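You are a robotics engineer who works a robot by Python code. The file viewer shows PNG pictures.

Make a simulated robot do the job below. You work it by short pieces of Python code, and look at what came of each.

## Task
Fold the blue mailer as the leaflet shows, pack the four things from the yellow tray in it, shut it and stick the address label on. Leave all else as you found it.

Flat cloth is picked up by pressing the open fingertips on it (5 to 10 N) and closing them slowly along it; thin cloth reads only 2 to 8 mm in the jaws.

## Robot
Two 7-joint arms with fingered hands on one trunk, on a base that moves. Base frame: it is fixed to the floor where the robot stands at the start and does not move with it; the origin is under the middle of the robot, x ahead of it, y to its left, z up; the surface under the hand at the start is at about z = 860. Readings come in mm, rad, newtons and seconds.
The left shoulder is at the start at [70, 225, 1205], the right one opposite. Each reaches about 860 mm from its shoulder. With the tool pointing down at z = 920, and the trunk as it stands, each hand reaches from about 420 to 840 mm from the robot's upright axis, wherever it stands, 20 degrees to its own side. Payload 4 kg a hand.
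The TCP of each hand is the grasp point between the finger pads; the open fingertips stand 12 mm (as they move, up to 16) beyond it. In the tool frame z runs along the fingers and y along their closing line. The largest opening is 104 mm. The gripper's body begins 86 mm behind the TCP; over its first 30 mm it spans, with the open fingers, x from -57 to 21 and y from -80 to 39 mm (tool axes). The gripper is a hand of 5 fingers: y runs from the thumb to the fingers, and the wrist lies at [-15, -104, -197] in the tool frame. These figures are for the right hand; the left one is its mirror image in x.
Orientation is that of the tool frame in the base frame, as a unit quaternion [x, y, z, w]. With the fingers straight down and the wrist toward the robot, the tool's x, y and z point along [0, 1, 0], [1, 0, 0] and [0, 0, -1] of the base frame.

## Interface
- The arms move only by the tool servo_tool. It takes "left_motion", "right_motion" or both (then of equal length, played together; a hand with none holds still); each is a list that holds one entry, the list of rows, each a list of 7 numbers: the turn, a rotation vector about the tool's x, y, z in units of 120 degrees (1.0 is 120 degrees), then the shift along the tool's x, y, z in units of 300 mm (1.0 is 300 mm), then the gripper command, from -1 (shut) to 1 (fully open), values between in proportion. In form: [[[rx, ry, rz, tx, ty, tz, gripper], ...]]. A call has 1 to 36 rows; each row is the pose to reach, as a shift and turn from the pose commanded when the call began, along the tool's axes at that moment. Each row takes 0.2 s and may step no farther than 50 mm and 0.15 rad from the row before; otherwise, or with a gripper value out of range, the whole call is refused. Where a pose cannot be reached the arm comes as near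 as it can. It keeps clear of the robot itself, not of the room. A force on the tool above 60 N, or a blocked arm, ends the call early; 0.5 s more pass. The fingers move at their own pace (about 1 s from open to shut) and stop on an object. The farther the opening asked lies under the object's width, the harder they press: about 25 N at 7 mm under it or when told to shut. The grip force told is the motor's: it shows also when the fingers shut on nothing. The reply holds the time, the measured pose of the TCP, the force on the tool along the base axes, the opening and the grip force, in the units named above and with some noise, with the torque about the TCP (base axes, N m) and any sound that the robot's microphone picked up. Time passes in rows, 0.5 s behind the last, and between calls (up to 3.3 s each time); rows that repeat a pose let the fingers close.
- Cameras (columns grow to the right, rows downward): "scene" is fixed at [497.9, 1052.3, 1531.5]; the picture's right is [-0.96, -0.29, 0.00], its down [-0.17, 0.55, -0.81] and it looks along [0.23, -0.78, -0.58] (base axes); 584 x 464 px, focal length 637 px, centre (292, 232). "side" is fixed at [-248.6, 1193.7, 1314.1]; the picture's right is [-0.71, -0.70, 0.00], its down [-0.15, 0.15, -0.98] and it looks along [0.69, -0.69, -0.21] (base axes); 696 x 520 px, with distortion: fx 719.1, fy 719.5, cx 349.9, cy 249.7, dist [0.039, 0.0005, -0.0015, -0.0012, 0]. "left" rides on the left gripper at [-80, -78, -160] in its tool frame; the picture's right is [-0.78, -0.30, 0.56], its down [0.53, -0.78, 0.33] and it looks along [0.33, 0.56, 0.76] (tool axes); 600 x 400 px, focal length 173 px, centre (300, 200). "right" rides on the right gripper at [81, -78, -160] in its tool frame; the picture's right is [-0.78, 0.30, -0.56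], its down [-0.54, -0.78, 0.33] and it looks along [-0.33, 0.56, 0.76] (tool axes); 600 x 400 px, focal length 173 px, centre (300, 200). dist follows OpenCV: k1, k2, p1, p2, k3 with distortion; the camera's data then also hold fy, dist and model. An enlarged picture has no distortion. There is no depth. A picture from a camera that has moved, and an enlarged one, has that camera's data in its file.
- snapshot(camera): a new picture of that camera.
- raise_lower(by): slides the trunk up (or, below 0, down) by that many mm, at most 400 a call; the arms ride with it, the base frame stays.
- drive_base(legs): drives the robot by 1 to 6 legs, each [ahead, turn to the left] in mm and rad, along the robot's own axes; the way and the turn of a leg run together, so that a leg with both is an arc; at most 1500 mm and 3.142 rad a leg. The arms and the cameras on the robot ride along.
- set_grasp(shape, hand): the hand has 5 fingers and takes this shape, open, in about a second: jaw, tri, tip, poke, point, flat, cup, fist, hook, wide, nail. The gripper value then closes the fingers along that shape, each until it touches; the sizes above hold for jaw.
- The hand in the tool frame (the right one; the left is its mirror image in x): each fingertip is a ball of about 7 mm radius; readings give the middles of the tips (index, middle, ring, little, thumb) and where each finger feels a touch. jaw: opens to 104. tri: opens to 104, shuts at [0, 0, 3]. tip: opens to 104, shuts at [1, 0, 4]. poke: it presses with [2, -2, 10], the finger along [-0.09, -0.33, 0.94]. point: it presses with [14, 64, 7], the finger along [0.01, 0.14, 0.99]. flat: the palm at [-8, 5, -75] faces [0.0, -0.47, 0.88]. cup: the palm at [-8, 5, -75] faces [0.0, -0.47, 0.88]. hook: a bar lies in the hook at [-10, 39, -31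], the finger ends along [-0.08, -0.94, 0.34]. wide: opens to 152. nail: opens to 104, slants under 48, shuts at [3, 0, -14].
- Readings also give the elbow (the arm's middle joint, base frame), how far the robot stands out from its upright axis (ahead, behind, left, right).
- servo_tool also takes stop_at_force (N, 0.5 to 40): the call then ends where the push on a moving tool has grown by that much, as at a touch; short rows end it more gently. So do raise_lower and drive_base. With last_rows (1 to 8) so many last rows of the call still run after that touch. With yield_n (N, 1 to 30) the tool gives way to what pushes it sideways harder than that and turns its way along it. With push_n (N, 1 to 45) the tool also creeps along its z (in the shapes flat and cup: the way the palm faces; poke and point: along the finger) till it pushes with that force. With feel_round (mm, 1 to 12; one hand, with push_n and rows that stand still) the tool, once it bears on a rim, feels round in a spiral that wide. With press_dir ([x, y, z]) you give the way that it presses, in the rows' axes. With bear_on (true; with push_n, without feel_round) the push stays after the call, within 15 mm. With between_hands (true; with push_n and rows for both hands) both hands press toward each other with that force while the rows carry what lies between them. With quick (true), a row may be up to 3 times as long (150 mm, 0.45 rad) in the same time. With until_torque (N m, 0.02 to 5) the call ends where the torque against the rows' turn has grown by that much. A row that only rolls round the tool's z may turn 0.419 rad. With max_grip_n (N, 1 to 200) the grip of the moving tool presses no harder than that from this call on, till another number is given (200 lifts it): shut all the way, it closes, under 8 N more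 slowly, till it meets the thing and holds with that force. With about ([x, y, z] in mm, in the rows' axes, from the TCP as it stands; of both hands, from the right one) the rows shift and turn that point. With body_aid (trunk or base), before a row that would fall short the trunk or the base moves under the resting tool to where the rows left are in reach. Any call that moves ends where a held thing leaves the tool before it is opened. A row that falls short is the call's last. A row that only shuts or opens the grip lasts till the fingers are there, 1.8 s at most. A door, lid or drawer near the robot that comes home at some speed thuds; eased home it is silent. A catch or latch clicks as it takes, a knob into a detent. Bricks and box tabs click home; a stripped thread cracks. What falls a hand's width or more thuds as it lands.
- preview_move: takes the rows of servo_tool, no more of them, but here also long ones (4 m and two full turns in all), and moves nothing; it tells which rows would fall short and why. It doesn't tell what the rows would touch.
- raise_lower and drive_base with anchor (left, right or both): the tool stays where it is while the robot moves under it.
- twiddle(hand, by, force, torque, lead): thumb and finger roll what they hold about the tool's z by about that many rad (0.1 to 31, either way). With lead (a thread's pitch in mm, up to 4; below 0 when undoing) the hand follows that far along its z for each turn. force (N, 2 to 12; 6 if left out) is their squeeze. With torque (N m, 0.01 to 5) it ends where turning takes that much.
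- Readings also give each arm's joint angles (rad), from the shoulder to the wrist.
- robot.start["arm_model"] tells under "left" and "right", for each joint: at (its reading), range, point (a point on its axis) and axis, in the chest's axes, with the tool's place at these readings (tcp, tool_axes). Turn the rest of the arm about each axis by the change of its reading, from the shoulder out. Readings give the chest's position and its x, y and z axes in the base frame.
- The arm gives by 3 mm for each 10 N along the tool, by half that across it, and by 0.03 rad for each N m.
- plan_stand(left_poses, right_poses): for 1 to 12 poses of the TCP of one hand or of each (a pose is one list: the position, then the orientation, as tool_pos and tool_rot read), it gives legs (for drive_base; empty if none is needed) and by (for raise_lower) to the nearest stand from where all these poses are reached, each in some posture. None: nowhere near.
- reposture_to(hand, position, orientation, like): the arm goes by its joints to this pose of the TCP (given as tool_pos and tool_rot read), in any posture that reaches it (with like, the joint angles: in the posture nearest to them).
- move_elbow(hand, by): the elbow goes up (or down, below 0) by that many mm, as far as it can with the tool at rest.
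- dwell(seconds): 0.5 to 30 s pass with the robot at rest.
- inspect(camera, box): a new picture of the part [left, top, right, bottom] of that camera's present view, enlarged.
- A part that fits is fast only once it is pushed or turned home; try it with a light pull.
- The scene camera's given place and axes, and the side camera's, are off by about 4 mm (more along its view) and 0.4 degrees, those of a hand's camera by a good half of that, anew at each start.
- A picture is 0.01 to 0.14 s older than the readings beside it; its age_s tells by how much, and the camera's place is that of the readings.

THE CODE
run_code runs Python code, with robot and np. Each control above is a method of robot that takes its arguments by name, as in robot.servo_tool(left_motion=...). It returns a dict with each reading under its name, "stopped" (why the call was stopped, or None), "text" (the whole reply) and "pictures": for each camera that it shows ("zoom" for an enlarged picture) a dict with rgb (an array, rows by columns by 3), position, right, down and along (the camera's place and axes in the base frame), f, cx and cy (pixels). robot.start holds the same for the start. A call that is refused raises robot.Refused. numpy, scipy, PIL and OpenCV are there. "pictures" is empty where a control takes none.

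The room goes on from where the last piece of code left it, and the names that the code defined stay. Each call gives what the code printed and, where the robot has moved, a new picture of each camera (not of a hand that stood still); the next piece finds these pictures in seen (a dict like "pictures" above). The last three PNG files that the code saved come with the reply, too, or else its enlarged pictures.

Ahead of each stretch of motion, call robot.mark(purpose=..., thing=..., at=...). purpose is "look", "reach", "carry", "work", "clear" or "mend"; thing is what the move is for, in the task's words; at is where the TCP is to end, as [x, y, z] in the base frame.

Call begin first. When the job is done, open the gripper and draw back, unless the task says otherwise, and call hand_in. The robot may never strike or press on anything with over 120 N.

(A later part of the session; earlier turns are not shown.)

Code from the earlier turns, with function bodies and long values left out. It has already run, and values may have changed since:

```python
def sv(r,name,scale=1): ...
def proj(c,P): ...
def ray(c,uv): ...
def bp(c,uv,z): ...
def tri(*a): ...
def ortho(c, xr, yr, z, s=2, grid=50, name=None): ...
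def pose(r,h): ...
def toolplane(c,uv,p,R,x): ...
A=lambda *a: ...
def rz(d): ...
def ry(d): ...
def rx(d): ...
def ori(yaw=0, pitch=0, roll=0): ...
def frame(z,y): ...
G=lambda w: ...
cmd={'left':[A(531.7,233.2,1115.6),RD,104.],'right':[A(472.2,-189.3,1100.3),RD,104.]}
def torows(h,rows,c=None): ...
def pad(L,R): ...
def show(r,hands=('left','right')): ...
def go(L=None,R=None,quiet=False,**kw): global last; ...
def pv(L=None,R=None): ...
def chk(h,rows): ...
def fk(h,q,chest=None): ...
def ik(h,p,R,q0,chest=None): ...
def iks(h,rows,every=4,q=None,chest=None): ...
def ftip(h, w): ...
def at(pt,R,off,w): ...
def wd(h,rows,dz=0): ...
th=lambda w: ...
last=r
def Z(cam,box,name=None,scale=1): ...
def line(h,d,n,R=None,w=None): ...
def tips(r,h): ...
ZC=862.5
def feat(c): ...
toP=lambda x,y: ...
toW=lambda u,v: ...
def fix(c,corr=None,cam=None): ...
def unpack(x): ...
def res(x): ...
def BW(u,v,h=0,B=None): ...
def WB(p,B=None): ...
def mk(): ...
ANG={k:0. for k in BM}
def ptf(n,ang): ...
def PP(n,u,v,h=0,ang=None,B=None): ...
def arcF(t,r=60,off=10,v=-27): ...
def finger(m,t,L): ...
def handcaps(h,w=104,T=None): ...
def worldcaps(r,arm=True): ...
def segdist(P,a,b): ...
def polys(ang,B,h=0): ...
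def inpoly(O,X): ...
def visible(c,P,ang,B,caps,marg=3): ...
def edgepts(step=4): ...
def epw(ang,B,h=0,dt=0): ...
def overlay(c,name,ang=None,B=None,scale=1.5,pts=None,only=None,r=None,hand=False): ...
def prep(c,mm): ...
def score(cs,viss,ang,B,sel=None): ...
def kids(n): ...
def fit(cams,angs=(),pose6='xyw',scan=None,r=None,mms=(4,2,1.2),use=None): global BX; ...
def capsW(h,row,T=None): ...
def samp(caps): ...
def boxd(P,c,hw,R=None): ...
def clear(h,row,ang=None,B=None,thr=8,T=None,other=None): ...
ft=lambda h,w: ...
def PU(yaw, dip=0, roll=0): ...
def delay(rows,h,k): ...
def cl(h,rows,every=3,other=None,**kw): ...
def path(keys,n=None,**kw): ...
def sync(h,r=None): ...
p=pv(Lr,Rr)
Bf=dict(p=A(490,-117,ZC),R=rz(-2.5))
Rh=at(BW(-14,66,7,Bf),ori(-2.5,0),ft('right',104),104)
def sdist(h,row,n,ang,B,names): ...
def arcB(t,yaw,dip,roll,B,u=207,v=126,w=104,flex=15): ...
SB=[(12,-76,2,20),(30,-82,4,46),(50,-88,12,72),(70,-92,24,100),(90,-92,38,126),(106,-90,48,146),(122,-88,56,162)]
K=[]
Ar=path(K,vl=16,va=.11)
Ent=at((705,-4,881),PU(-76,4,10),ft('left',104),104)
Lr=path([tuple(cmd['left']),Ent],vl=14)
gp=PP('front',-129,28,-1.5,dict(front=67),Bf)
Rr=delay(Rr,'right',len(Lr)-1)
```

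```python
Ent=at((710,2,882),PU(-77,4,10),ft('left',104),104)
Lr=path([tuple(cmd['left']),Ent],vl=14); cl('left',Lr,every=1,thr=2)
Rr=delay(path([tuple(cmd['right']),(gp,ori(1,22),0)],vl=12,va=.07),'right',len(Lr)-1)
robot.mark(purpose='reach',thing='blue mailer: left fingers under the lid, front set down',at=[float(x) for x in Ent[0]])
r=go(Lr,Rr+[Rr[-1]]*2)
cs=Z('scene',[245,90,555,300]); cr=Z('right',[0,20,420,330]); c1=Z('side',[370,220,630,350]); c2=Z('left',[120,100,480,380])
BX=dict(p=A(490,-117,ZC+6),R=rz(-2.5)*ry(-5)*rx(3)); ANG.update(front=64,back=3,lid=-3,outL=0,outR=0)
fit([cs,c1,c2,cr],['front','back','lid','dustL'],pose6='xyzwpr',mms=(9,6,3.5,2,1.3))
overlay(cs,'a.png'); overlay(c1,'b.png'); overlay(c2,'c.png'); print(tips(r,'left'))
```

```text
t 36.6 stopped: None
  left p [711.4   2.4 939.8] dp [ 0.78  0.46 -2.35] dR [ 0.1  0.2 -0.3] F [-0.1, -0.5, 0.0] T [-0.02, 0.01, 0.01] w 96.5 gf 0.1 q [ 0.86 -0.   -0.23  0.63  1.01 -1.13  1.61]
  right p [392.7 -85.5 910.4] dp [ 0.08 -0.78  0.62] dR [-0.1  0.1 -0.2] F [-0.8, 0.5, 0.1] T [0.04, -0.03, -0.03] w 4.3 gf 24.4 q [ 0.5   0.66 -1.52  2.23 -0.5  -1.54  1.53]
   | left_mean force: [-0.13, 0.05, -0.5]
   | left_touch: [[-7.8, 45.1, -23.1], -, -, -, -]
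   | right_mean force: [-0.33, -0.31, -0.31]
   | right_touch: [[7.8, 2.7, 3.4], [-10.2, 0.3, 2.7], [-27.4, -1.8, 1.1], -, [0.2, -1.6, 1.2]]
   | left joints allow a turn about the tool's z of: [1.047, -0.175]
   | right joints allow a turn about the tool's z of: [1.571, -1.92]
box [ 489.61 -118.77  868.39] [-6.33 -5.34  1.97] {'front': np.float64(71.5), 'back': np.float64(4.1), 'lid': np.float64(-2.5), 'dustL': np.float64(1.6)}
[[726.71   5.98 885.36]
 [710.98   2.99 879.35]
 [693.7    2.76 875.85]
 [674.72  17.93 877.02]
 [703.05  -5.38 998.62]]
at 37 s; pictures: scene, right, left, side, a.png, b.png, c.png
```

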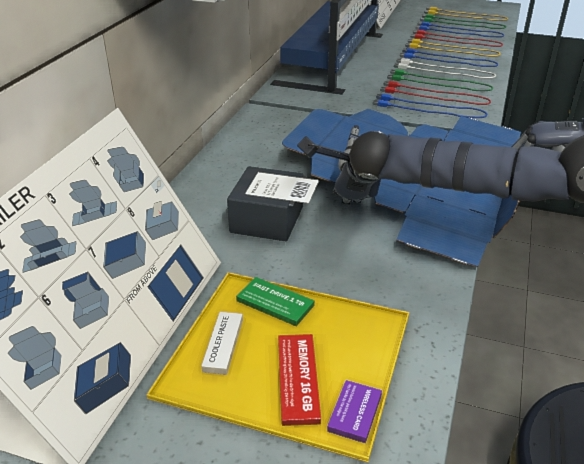

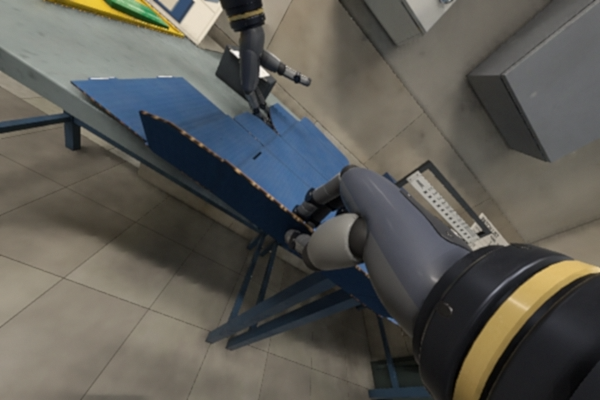

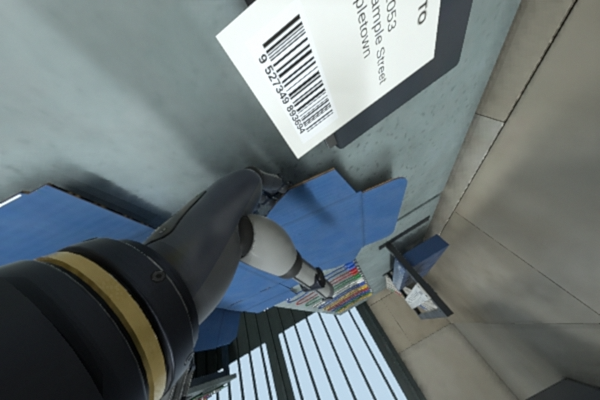

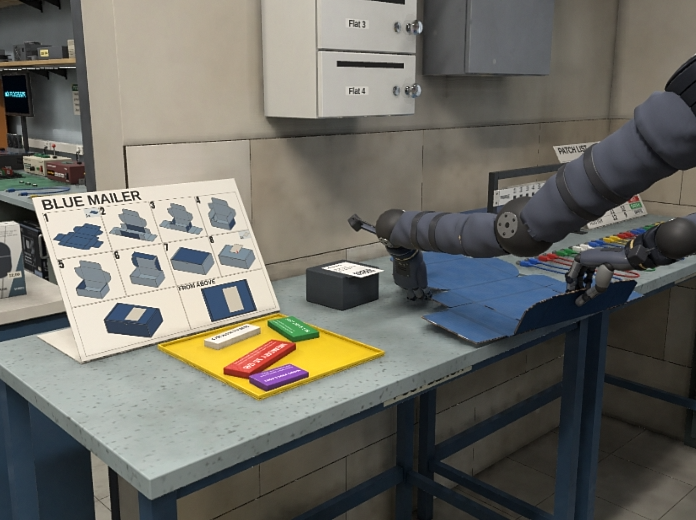

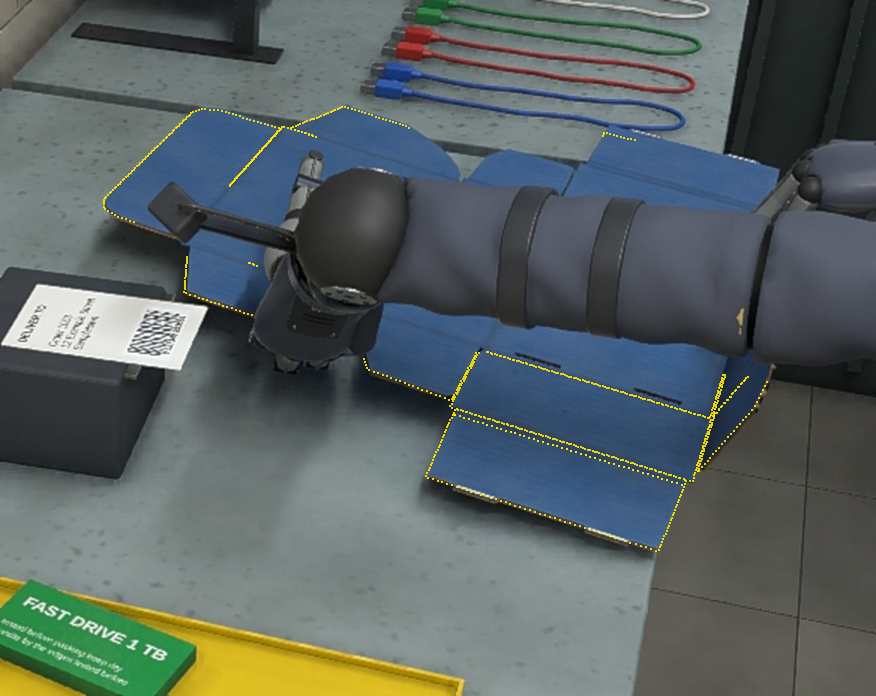

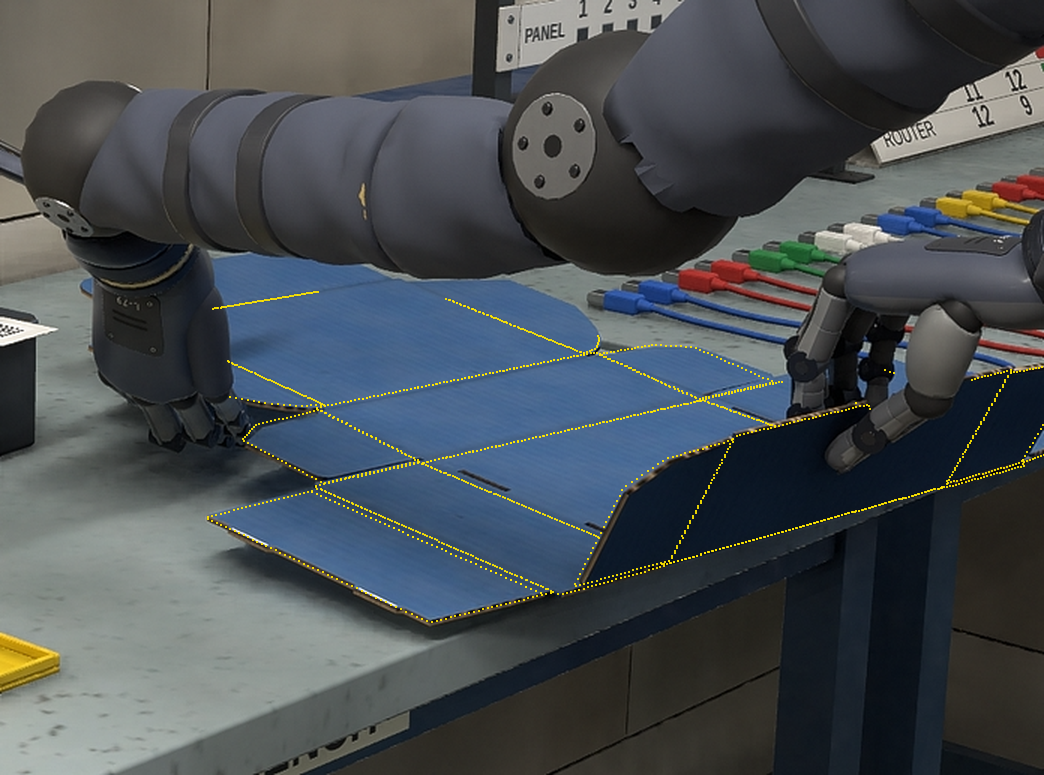

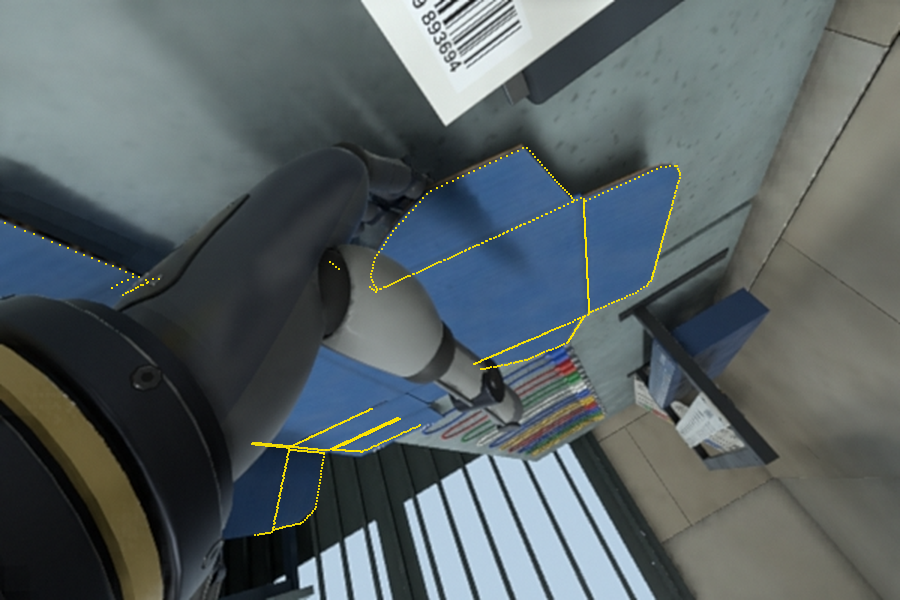

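```python
Bf=dict(p=A(489.6,-118.5,ZC),R=rz(-6.3))
Rh=at(BW(-13,64,8,Bf),ori(-6,2),ft('right',104),104)
Rk=[tuple(cmd['right']),(cmd['right'][0]+A(2,3,0),ori(0,20),50),at(BW(-20,55,32,Bf),ori(-4,8),ft('right',104),104),Rh]
Rr=path(Rk,vl=14,va=.08); cl('right',Rr,every=1,thr=3); wd('right',Rr)
robot.mark(purpose='work',thing='blue mailer: hold the base down',at=[float(x) for x in Rh[0]])
r=go(R=Rr,quiet=True); print(r['right_force'])
r=go(R=[tuple(cmd['right'])]*4,push_n=20,bear_on=True); print(tips(r,'right'))
cs=Z('scene',[245,90,555,300]); cr=Z('right',[0,20,420,330]); c1=Z('side',[370,220,630,350]); c2=Z('left',[120,100,480,380])
BX=dict(Bf); ANG.update(front=72,back=12,lid=-2,dustL=5)
fit([cs,c1,c2,cr],['front','back','lid','dustL'],pose6='xyw',mms=(6,3.5,2,1.3))
overlay(cs,'a.png'); overlay(c1,'b.png'); overlay(c2,'c.png'); print([WB(x) for x in tips(r,'left')])
```

```text
right 0 {'front': ('idx3', -0.2)}
  right 7 {'front': ('th1', 1.8)}
  right 8 {'base': ('mid3', -2.1), 'front': ('th1', -5.1)}
  right 9 {'base': ('mid3', -6.2), 'front': ('th1', -7.4)}
right wrist dist [318 318 319 322 331 345 359 372 384 388]
[-2.9, -0.9, 5.7]
t 41.0 stopped: None
  left p [708.7   2.7 943.7] dp [-1.92  0.76  1.55] dR [ 0.1  0.1 -0.4] F [0.5, 0.9, -1.2] T [-0.01, 0.04, 0.03] w 100.0 gf 0.0 q [ 0.86 -0.   -0.23  0.62  1.01 -1.13  1.6 ]
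  right p [425.1 -34.4 869.2] dp [-1.08 -0.13  5.21] dR [-0.3 -1.4 -0.2] F [-6.0, -1.0, 17.2] T [-0.16, -0.79, -0.14] w 103.8 gf 0.1 q [ 0.56  0.41 -1.34  1.95 -0.07 -1.59  1.45]
   | left_mean force: [0.49, 0.17, -1.5]
   | left_touch: [[-6.8, 49.8, -7.1], -, -, -, -]
   | right_mean force: [-4.48, -1.22, 12.9]
   | right_still pressing with: 20
   | right_touch: [-, [-9.3, 63.2, 10.7], -, -, [8.6, -27.5, -63.2]]
   | right joints allow a turn about the tool's z of: [0.873, -1.571]
[[484.07 -35.19 871.29]
 [483.36 -51.81 870.6 ]
 [479.93 -68.13 871.92]
 [476.55 -84.12 891.99]
 [365.58 -27.42 863.11]]
box [ 497.08 -116.4   862.5 ] [-9.16  0.    0.  ] {'front': np.float64(62.5), 'back': np.float64(7.8), 'lid': np.float64(3.6), 'dustL': np.float64(15.8)}
[array([203.96, 159.11,  22.87]), array([189.54, 151.8 ,  20.75]), array([172.52, 148.84,  17.23]), array([151.39, 160.83,  18.38]), array([182.69, 142.34, 140.2 ])]
at 41 s; pictures: scene, right, left, side, a.png, b.png, c.png
```

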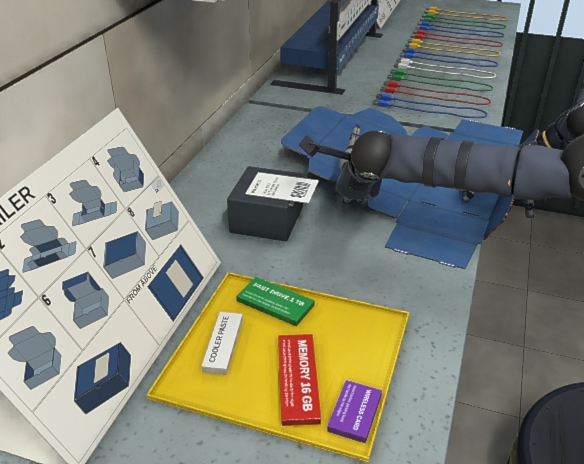

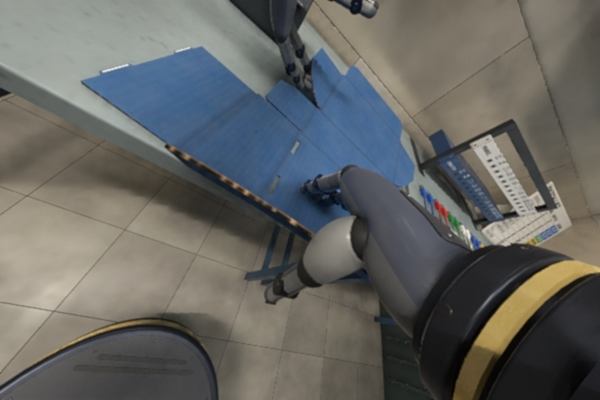

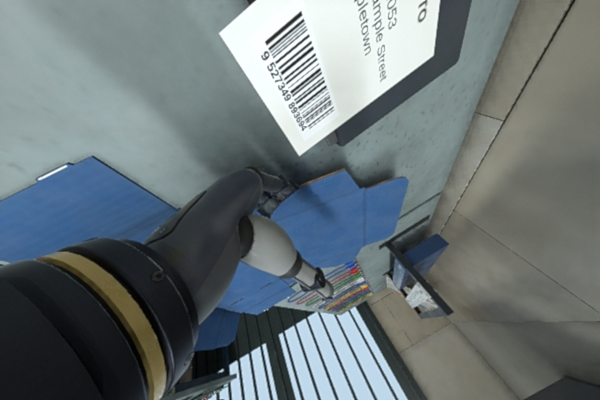

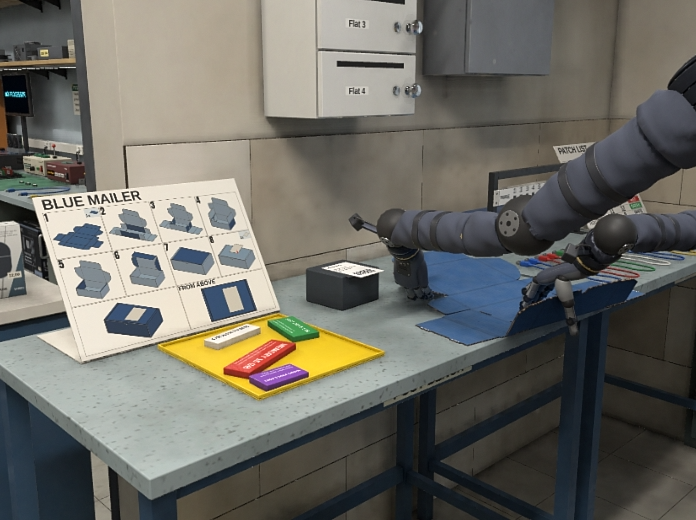

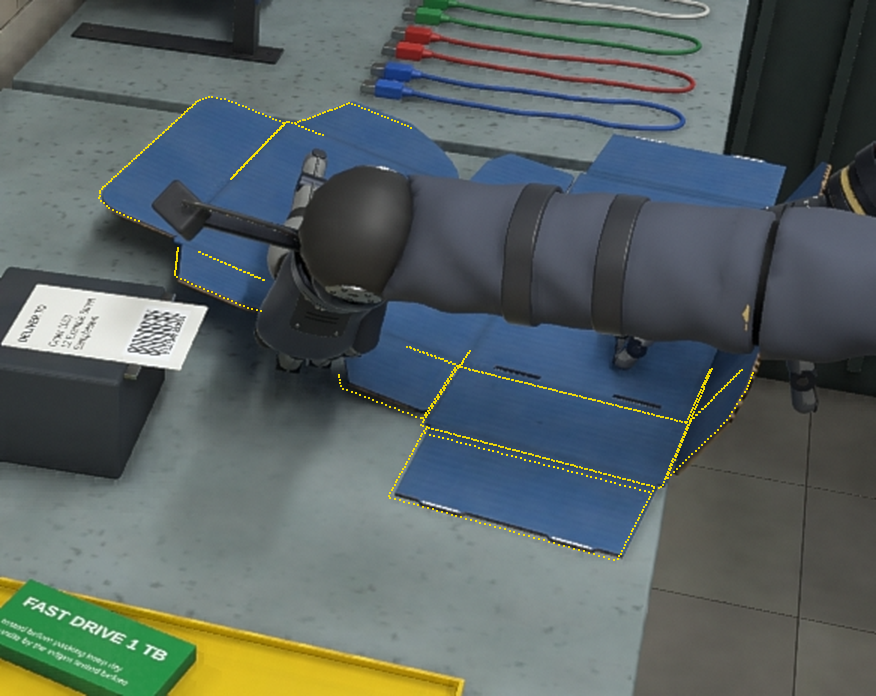

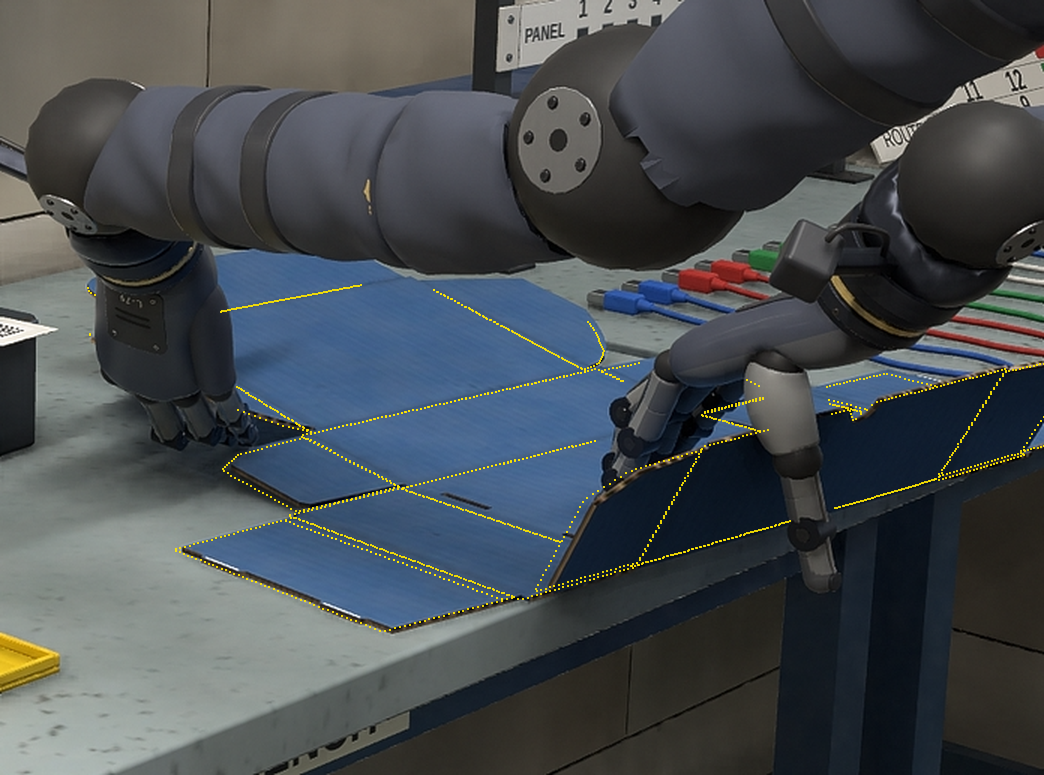

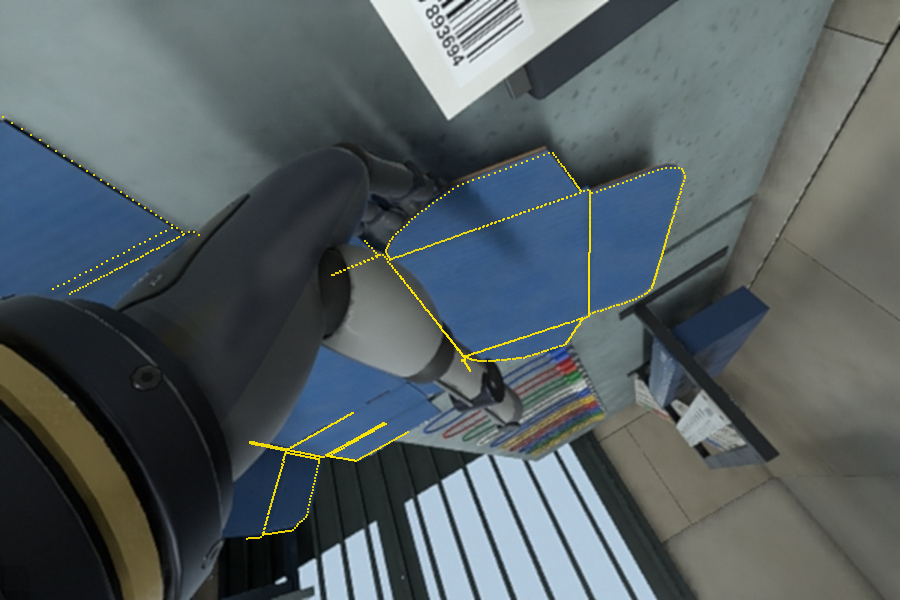

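```python
print(last['time_s'], BX['p'], BX['R'].as_euler('ZYX',degrees=True))
Bf=dict(BX); Rnow=(*pose(last,'right'),104)
def arcB(t,yaw,dip,roll,B,u=205,v=126,w=104,flex=15,df=12):
    ang=dict(front=72,back=t,lid=flex*min(1,t/40),dustL=df); R=PU(yaw,dip,roll)
    row=at(PP('dustL',u,v,-10.3,ang,B),R,ft('left',w),w)
    Q,rad=sdist('left',row,'dustL',ang,B,('idx3','mid3','ring3')); e=(Q[:,2]+rad).max()+3
    nrm=PP('lid',u,v,1,ang,B)-PP('lid',u,v,0,ang,B)
    return (row[0]-e*nrm,R,w),ang
K0=at(BW(201,132,28),PU(-78,2,20),ft('left',104),104)
print(clear('left',K0,dict(front=72,back=15,lid=5,dustL=14),Bf,thr=6))
SB=[(30,-88,-4,44),(50,-100,0,70),(70,-108,14,98),(90,-106,32,124),(106,-100,45,145),(122,-96,55,162)]
K=[tuple(cmd['left']),K0]
for t,yaw,dip,roll in SB:
    row,ang=arcB(t,yaw,dip,roll,Bf); K.append(row); print(t,row[0].round(),clear('left',row,ang,Bf,thr=6,other=Rnow),'| R:',clear('right',Rnow,ang,Bf,thr=6))
Ar=path(K,vl=16,va=.11); wd('left',Ar); iks('left',Ar,every=6)
pv(Ar);
```

```text
41.0 [ 497.08 -116.4   862.5 ] [-9.16  0.    0.  ]
{'beL': ('lit2', -0.0), 'dustL': ('lit3', 2.2)}
30 [669. -14. 978.] {'dustL': ('idx3', -0.0)} | R: {'base': ('mid3', -0.6), 'table': ('mid3', 2.4)}
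50 [621.  -2. 994.] {'dustL': ('idx3', -0.0)} | R: {'base': ('mid3', -0.6), 'table': ('mid3', 2.4)}
70 [580.  12. 988.] {'dustL': ('idx3', -0.1)} | R: {'base': ('mid3', -0.6), 'table': ('mid3', 2.4)}
90 [546.  28. 975.] {'dustL': ('idx3', -0.2)} | R: {'base': ('mid3', -0.6), 'table': ('mid3', 2.4)}
106 [524.  42. 962.] {'lid': ('idx3', 6.0), 'dustL': ('idx3', -0.2)} | R: {'base': ('mid3', -0.6), 'table': ('mid3', 2.4)}
122 [503.  56. 947.] {'dustL': ('idx3', -0.2)} | R: {'base': ('mid3', -0.6), 'table': ('mid3', 2.4)}
left wrist dist [623 621 618 613 608 602 594 588 584 581 576 572 568 567 567 567 566 565 564 562 559 555 550 545 540 534 528 523 519 515 513 511 510 509]
0 [ 0.86 -0.   -0.26  0.61  1.03 -1.11  1.6 ] err 0.0 0.000 elbow [ 332.  221. 1108.] wrist [ 635.  178. 1056.]
6 [ 0.7   0.08 -0.4   0.9   1.23 -0.9   1.33] err 0.0 0.000 elbow [ 295.  244. 1067.] wrist [ 596.  171. 1040.]
12 [ 0.54  0.15 -0.34  1.09  1.57 -0.91  0.55] err 0.0 0.000 elbow [ 253.  269. 1036.] wrist [ 557.  206. 1019.]
18 [ 0.49  0.18 -0.29  1.12  1.73 -1.06 -0.17] err 0.0 0.000 elbow [ 239.  279. 1029.] wrist [ 545.  231. 1007.]
24 [ 0.43  0.25 -0.29  1.26  1.73 -1.15 -0.71] err 0.0 0.000 elbow [ 219.  301. 1022.] wrist [ 525.  248. 1020.]
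30 [ 0.4   0.35 -0.37  1.41  1.66 -1.22 -1.08] err 0.0 0.000 elbow [ 207.  334. 1027.] wrist [ 508.  256. 1045.]
33 [ 0.41  0.38 -0.4   1.43  1.66 -1.23 -1.13] err 0.0 0.000 elbow [ 208.  342. 1030.] wrist [ 506.  256. 1049.]
34 rows: every row is in reach
left fingertips at the last pose, as now bent (base frame): [[511.0, 8.0, 978.0], [528.0, 10.0, 973.0], [545.0, 14.0, 974.0], [560.0, 29.0, 985.0], [490.0, 106.0, 913.0]]
at 41 s; pictures: scene, side
```

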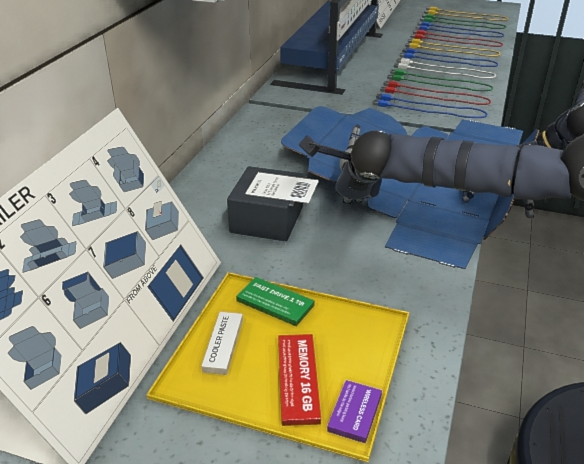

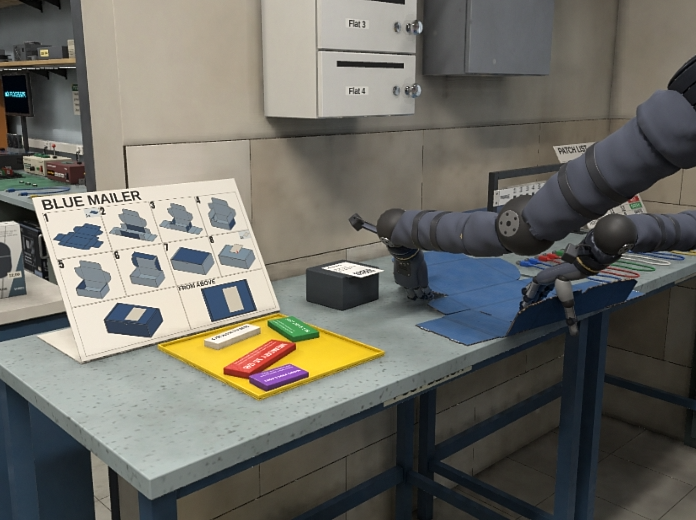

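```python
robot.mark(purpose='work',thing='blue mailer: fold the back wall up',at=[float(x) for x in K[4][0]])
Ar=path(K[:5],vl=15,va=.11)
r=go(Ar+[Ar[-1]]*2)
def shots(sc=[265,20,555,270],sd=[360,160,640,370],l=None,rr=None):
    return [Z('scene',sc),Z('side',sd),Z('left',l or [60,0,600,400]),Z('right',rr or [0,0,480,340])]
cs,c1,c2,cr=shots()
ANG.update(back=68,lid=15,dustL=12,front=68)
fit([cs,c1,c2,cr],['front','back','lid','dustL','tuck'],pose6='xyw',mms=(8,5,3,1.5),scan={'back':(50,80),'lid':(0,35)})
overlay(cs,'a.png'); overlay(c1,'b.png'); overlay(cr,'c.png'); print([WB(x) for x in tips(r,'left')])
```

```text
t 45.9 stopped: None
  left p [580.3  14.5 986.9] dp [ 0.34  2.24 -1.25] dR [0.2 0.3 0.1] F [2.4, 1.0, 0.3] T [-0.01, 0.03, 0.12] w 97.6 gf 0.0 q [ 0.48  0.15 -0.21  1.13  1.66 -1.11 -0.19]
  right p [433.5 -36.9 869.1] dp [ 7.32 -2.63  5.11] dR [-0.4 -2.9 -0.4] F [4.5, -3.1, 20.4] T [-0.36, -1.3, -0.09] w 94.2 gf 0.0 q [ 0.56  0.41 -1.35  1.94 -0.1  -1.58  1.45]
   | left_mean force: [1.88, 0.98, -0.03]
   | left_touch: [[-8.7, 50.7, 9.2], -, -, -, -]
   | right_mean force: [4.16, -3.21, 20.67]
   | right_still pressing with: 20
   | right_touch: [-, [-9.5, 62.4, 10.6], -, -, [8.1, -26.6, -62.7]]
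   | left joints allow a turn about the tool's z of: [0.698, -2.269]
box [ 498.72 -122.69  862.5 ] [-11.83   0.     0.  ] {'front': np.float64(58.0), 'back': np.float64(60.1), 'lid': np.float64(6.8), 'tuck': np.float64(4.4), 'dustL': np.float64(46.2)}
[array([ 99.72, 137.27, 135.83]), array([111.35, 141.63, 120.98]), array([115.21, 148.61, 105.26]), array([117.19, 170.65,  95.16]), array([ -5.97, 158.2 , 116.28])]
at 46 s; pictures: scene, right, left, side, a.png, b.png, c.png
```

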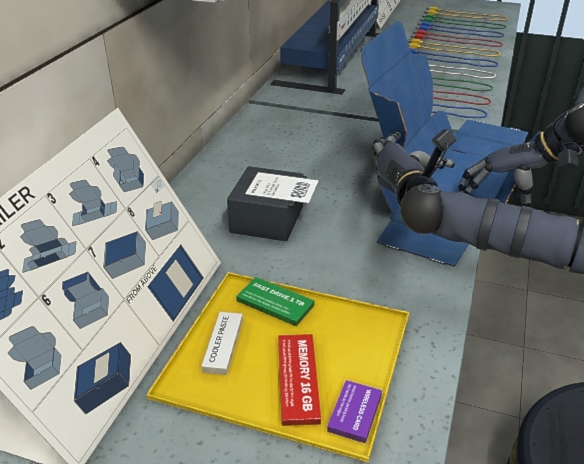

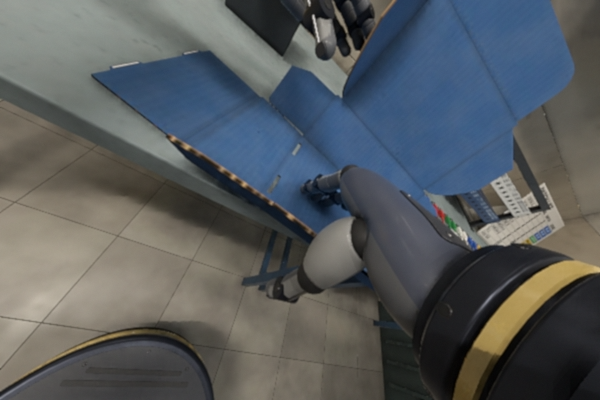

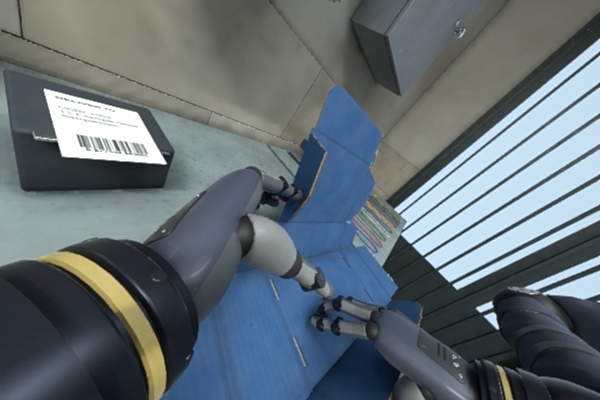

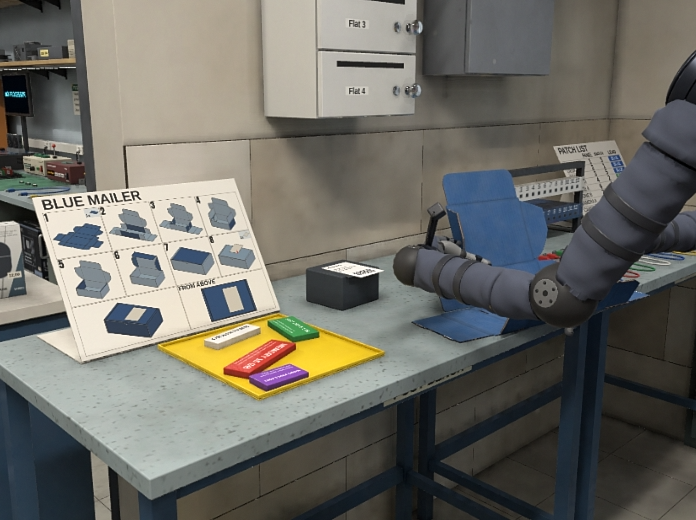

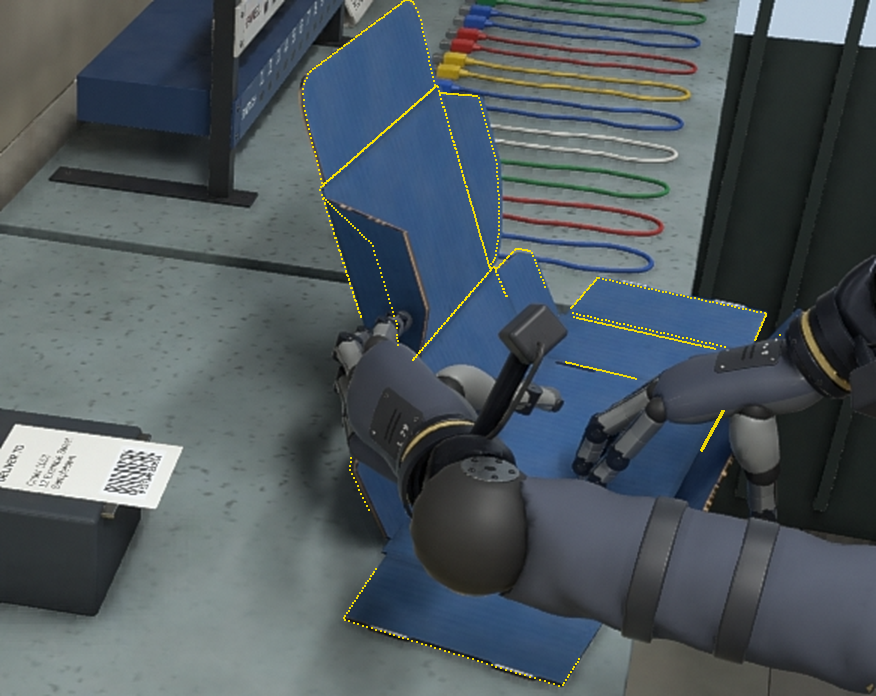

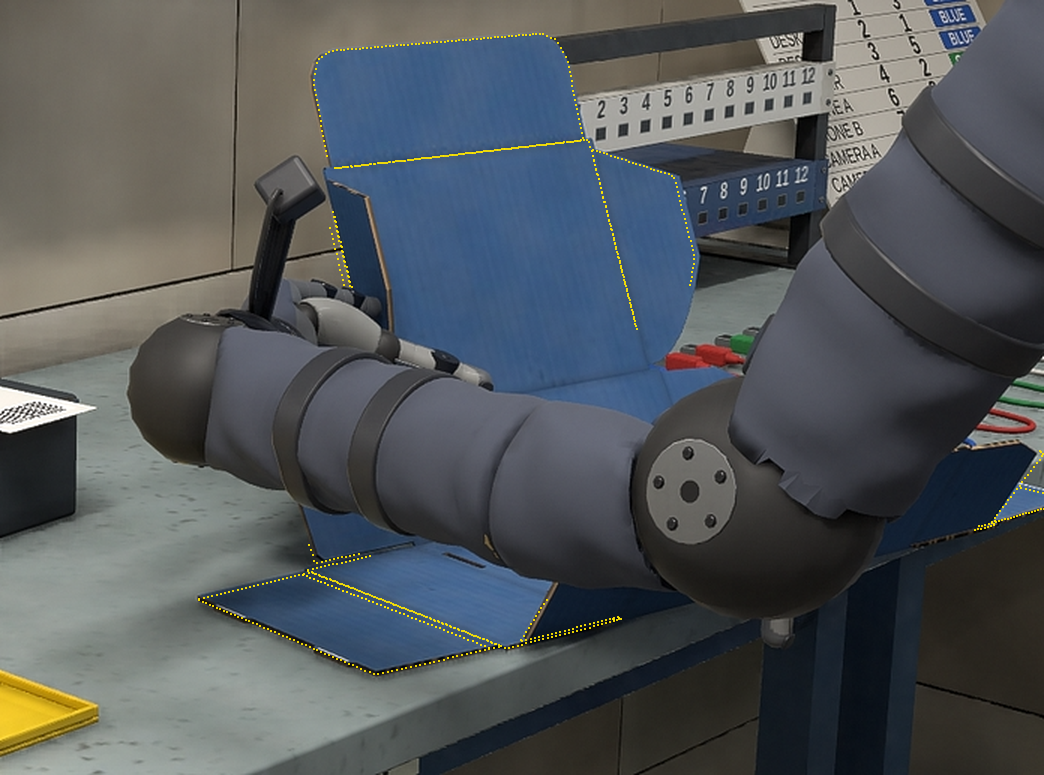

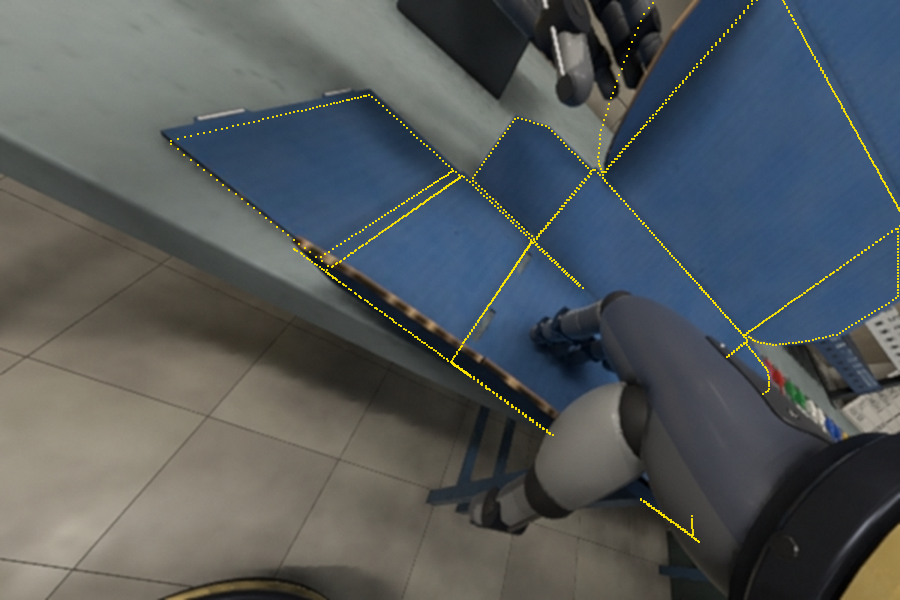

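```python
ANG['dustL']=65
fit([cs,c1,c2,cr],['front','back','lid','dustL'],pose6='xyzwpr',mms=(3,1.5),scan={'dustL':(50,90)})
Bf=dict(p=A(*BX['p'][:2],ZC),R=rz(BX['R'].as_euler('ZYX',degrees=True)[0]))
def behind(t,yaw,dip,roll,B,u=205,v=126,w=104,flex=0,df=35,gap=0):
    ang=dict(front=62,back=t,lid=flex,dustL=df); R=PU(yaw,dip,roll)
    row=at(PP('lid',u,v,-10.3,ang,B),R,ft('left',w),w)
    Q,rad=sdist('left',row,'lid',ang,B,('idx3','mid3','ring3','lit3')); e=(Q[:,2]+rad).max()+3+gap
    nrm=PP('lid',u,v,1,ang,B)-PP('lid',u,v,0,ang,B)
    return (row[0]-e*nrm,R,w),ang
K=[tuple(cmd['left'])]
for t,yaw,dip,roll,v in [(55,-102,6,78,142),(32,-92,0,52,138)]:
    row,ang=behind(t,yaw,dip,roll,Bf,u=205,v=v); K.append(row); print(t,row[0].round(),clear('left',row,ang,Bf,thr=8))
Ar=path(K,vl=16,va=.11); wd('left',Ar)
p=pv(Ar)
if 'every row is in reach' in p['text']:
    robot.mark(purpose='mend',thing='blue mailer: reseat the fingers behind the lid',at=[float(x) for x in K[-1][0]])
    r=go(Ar+[Ar[-1]]*2)
    cs,c1,c2,cr=shots()
    ANG.update(back=35,lid=0,dustL=35,tuck=0)
    fit([cs,c1,c2,cr],['front','back','lid','dustL','tuck'],pose6='xyzwpr',mms=(6,3,1.5),scan={'back':(15,50),'dustL':(10,60)})
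    overlay(cs,'a.png'); overlay(c1,'b.png'); overlay(cr,'c.png'); print([WB(x) for x in tips(r,'left')])
```

```text
box [ 498.87 -122.65  862.4 ] [-11.76   0.18   0.08] {'front': np.float64(57.7), 'back': np.float64(60.4), 'lid': np.float64(6.8), 'tuck': np.float64(4.4), 'dustL': np.float64(68.3)}
55 [636.  -4. 980.] {}
32 [678. -22. 961.] {}
left wrist dist [564 569 576 581 586 589 593 597 600 602 602]
11 rows: every row is in reach
left fingertips at the last pose, as now bent (base frame): [[721.0, -27.0, 933.0], [718.0, -26.0, 914.0], [708.0, -22.0, 900.0], [697.0, -2.0, 890.0], [632.0, -20.0, 995.0]]
t 51.7 stopped: None
  left p [678.7 -19.1 959.8] dp [ 0.67  2.76 -0.92] dR [ 0.1 -0.  -0.1] F [0.9, 0.5, -1.4] T [0.03, 0.01, 0.01] w 99.0 gf 0.0 q [ 0.69  0.05 -0.32  0.81  1.4  -0.89  0.74]
  right p [433.4 -37.  869.2] dp [ 7.22 -2.73  5.21] dR [-0.4 -2.9 -0.3] F [5.0, -2.4, 19.4] T [-0.34, -1.28, -0.07] w 96.6 gf 0.1 q [ 0.56  0.41 -1.35  1.94 -0.1  -1.58  1.45]
   | left_mean force: [-0.39, 0.13, 0.07]
   | right_mean force: [5.17, -2.57, 20.1]
   | right_still pressing with: 20
   | right_touch: [-, [-10.6, 62.5, 11.1], -, -, -]
   | left joints allow a turn about the tool's z of: [0.698, -0.698]
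box [ 497.66 -123.06  864.84] [-11.58  -1.28   0.16] {'front': np.float64(60.5), 'back': np.float64(28.8), 'lid': np.float64(-2.2), 'tuck': np.float64(2.5), 'dustL': np.float64(41.2)}
[array([206.63, 143.55,  59.08]), array([197.89, 141.31,  45.25]), array([187.15, 142.9 ,  31.35]), array([172.83, 159.8 ,  21.3 ]), array([113.73, 129.9 , 127.99])]
at 52 s; pictures: scene, left, side, a.png, b.png, c.png
```

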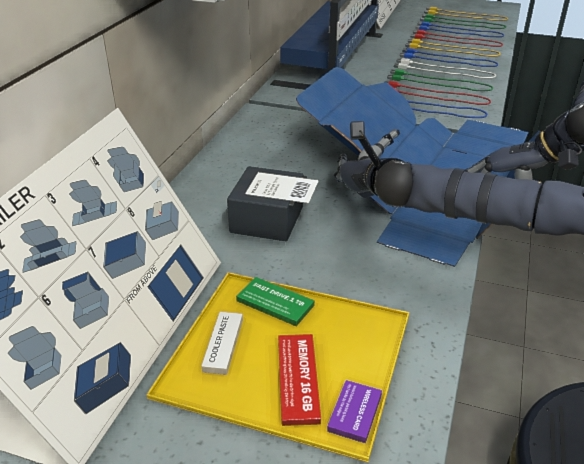

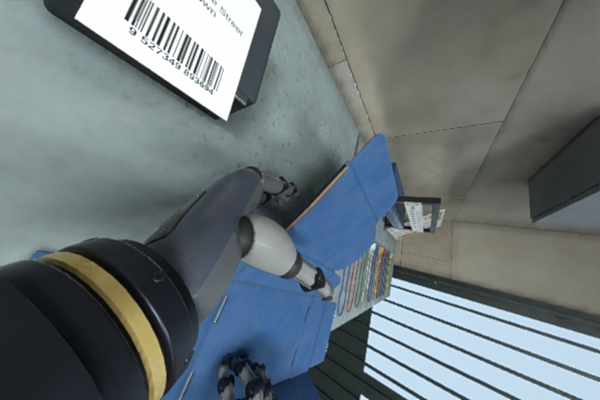

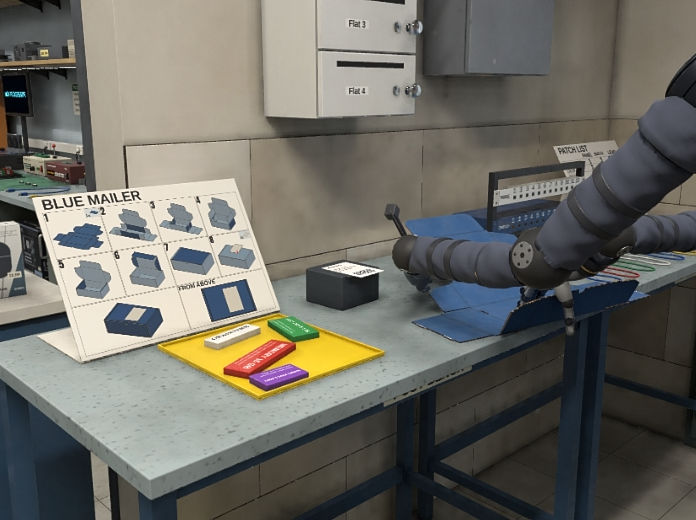

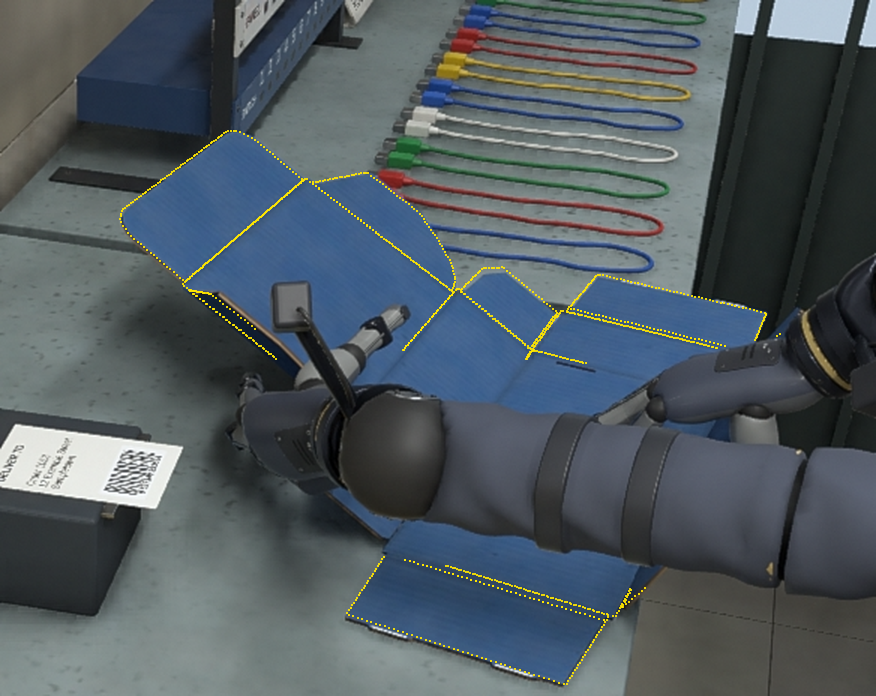

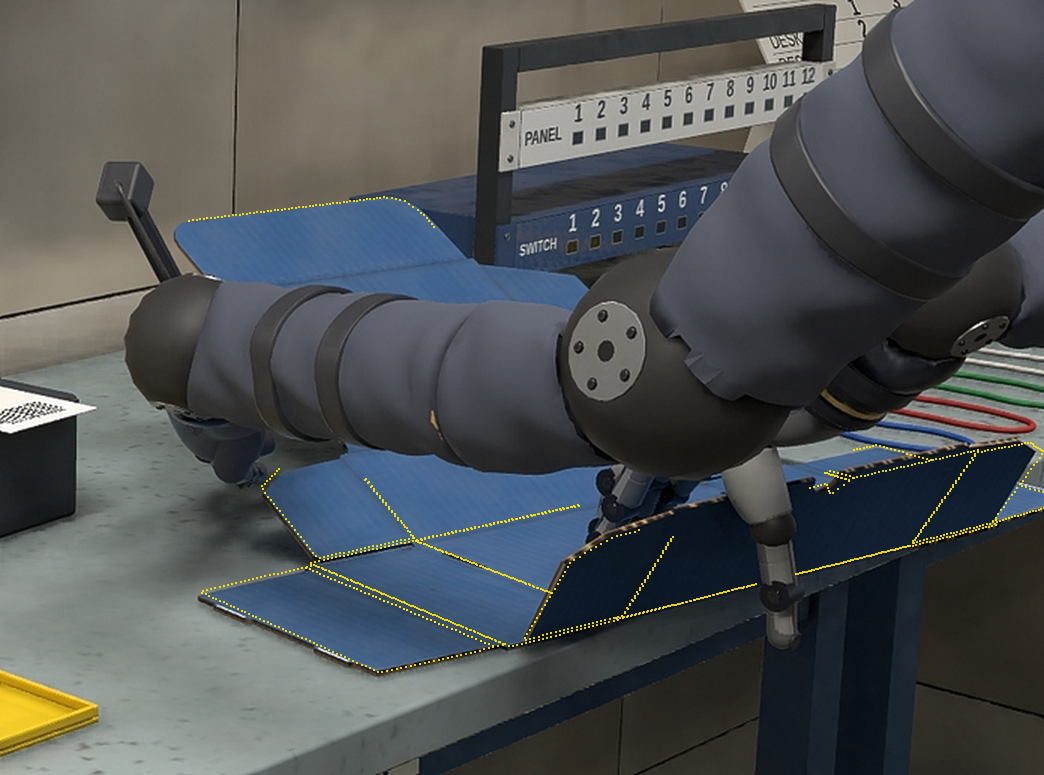

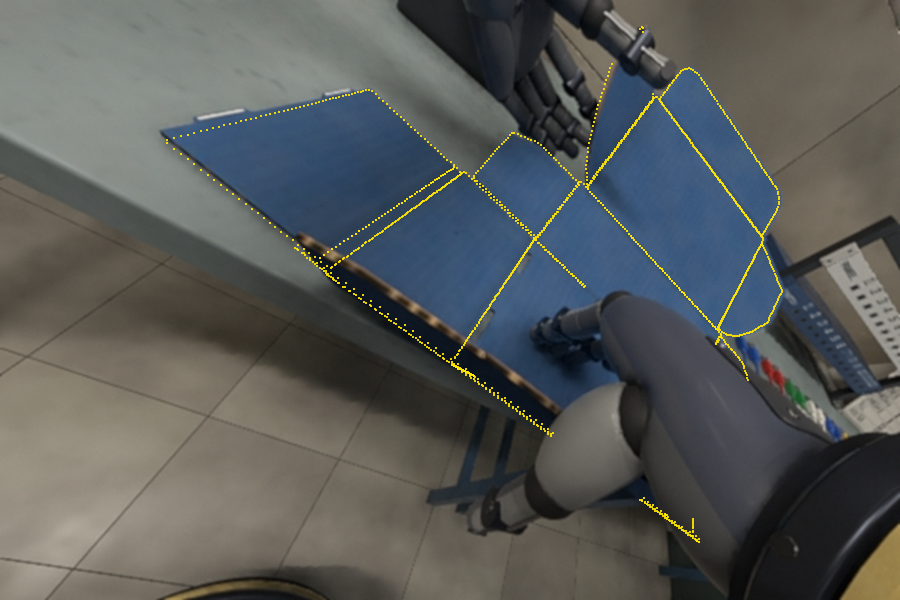

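```python
Bf=dict(p=A(498.5,-122.8,ZC),R=rz(-11.7)); Rnow=(*pose(last,'right'),100)
SB=[(30,0,-89,2,50,96,2),(50,7,-100,2,70,93,0),(70,8,-110,14,96,92,0),(90,9,-110,30,122,92,0),(108,10,-104,44,144,92,0),(127,11,-100,54,164,92,0)]
K=[tuple(cmd['left'])]
for t,fl,yaw,dip,roll,v,gap in SB:
    row,ang=behind(t,yaw,dip,roll,Bf,u=198,v=v,flex=fl,df=41,gap=gap); K.append(row); print(t,row[0].round(),clear('left',row,ang,Bf,thr=6,other=Rnow),'| R:',{k:v for k,v in clear('right',Rnow,ang,Bf,thr=10).items() if k not in('base','table')})
Ar=path(K,vl=16,va=.11); wd('left',Ar)
pv(Ar);
```

```text
30 [668. -66. 952.] {'lid': ('idx3', 2.3), 'beL': ('lit1', -9.5), 'dustL': ('idx2', 2.2)} | R: {'front': ('th1', -1.0)}
50 [627. -53. 981.] {'lid': ('idx2', -0.0), 'beL': ('lit1', 4.1), 'dustL': ('idx2', 0.3)} | R: {'front': ('th1', -1.0)}
70 [588. -36. 980.] {'lid': ('idx3', -0.0), 'dustL': ('idx2', 2.3)} | R: {'front': ('th1', -1.0)}
90 [556. -18. 969.] {'lid': ('idx3', 0.0), 'dustL': ('idx2', 5.3)} | R: {'front': ('th1', -1.0)}
108 [531.  -2. 957.] {'lid': ('idx3', -0.0)} | R: {'front': ('th1', -1.0)}
127 [509.  15. 939.] {'lid': ('idx3', -0.0)} | R: {'front': ('th1', -1.0)}
left wrist dist [602 601 599 597 594 589 582 577 576 578 579 580 579 579 578 576 574 571 568 563 556 549 543 539 536 535 534 533 533]
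29 rows: every row is in reach
left fingertips at the last pose, as now bent (base frame): [[511.0, -32.0, 969.0], [528.0, -33.0, 966.0], [545.0, -31.0, 967.0], [562.0, -17.0, 978.0], [502.0, 64.0, 904.0]]
at 54 s; pictures: scene, side
```

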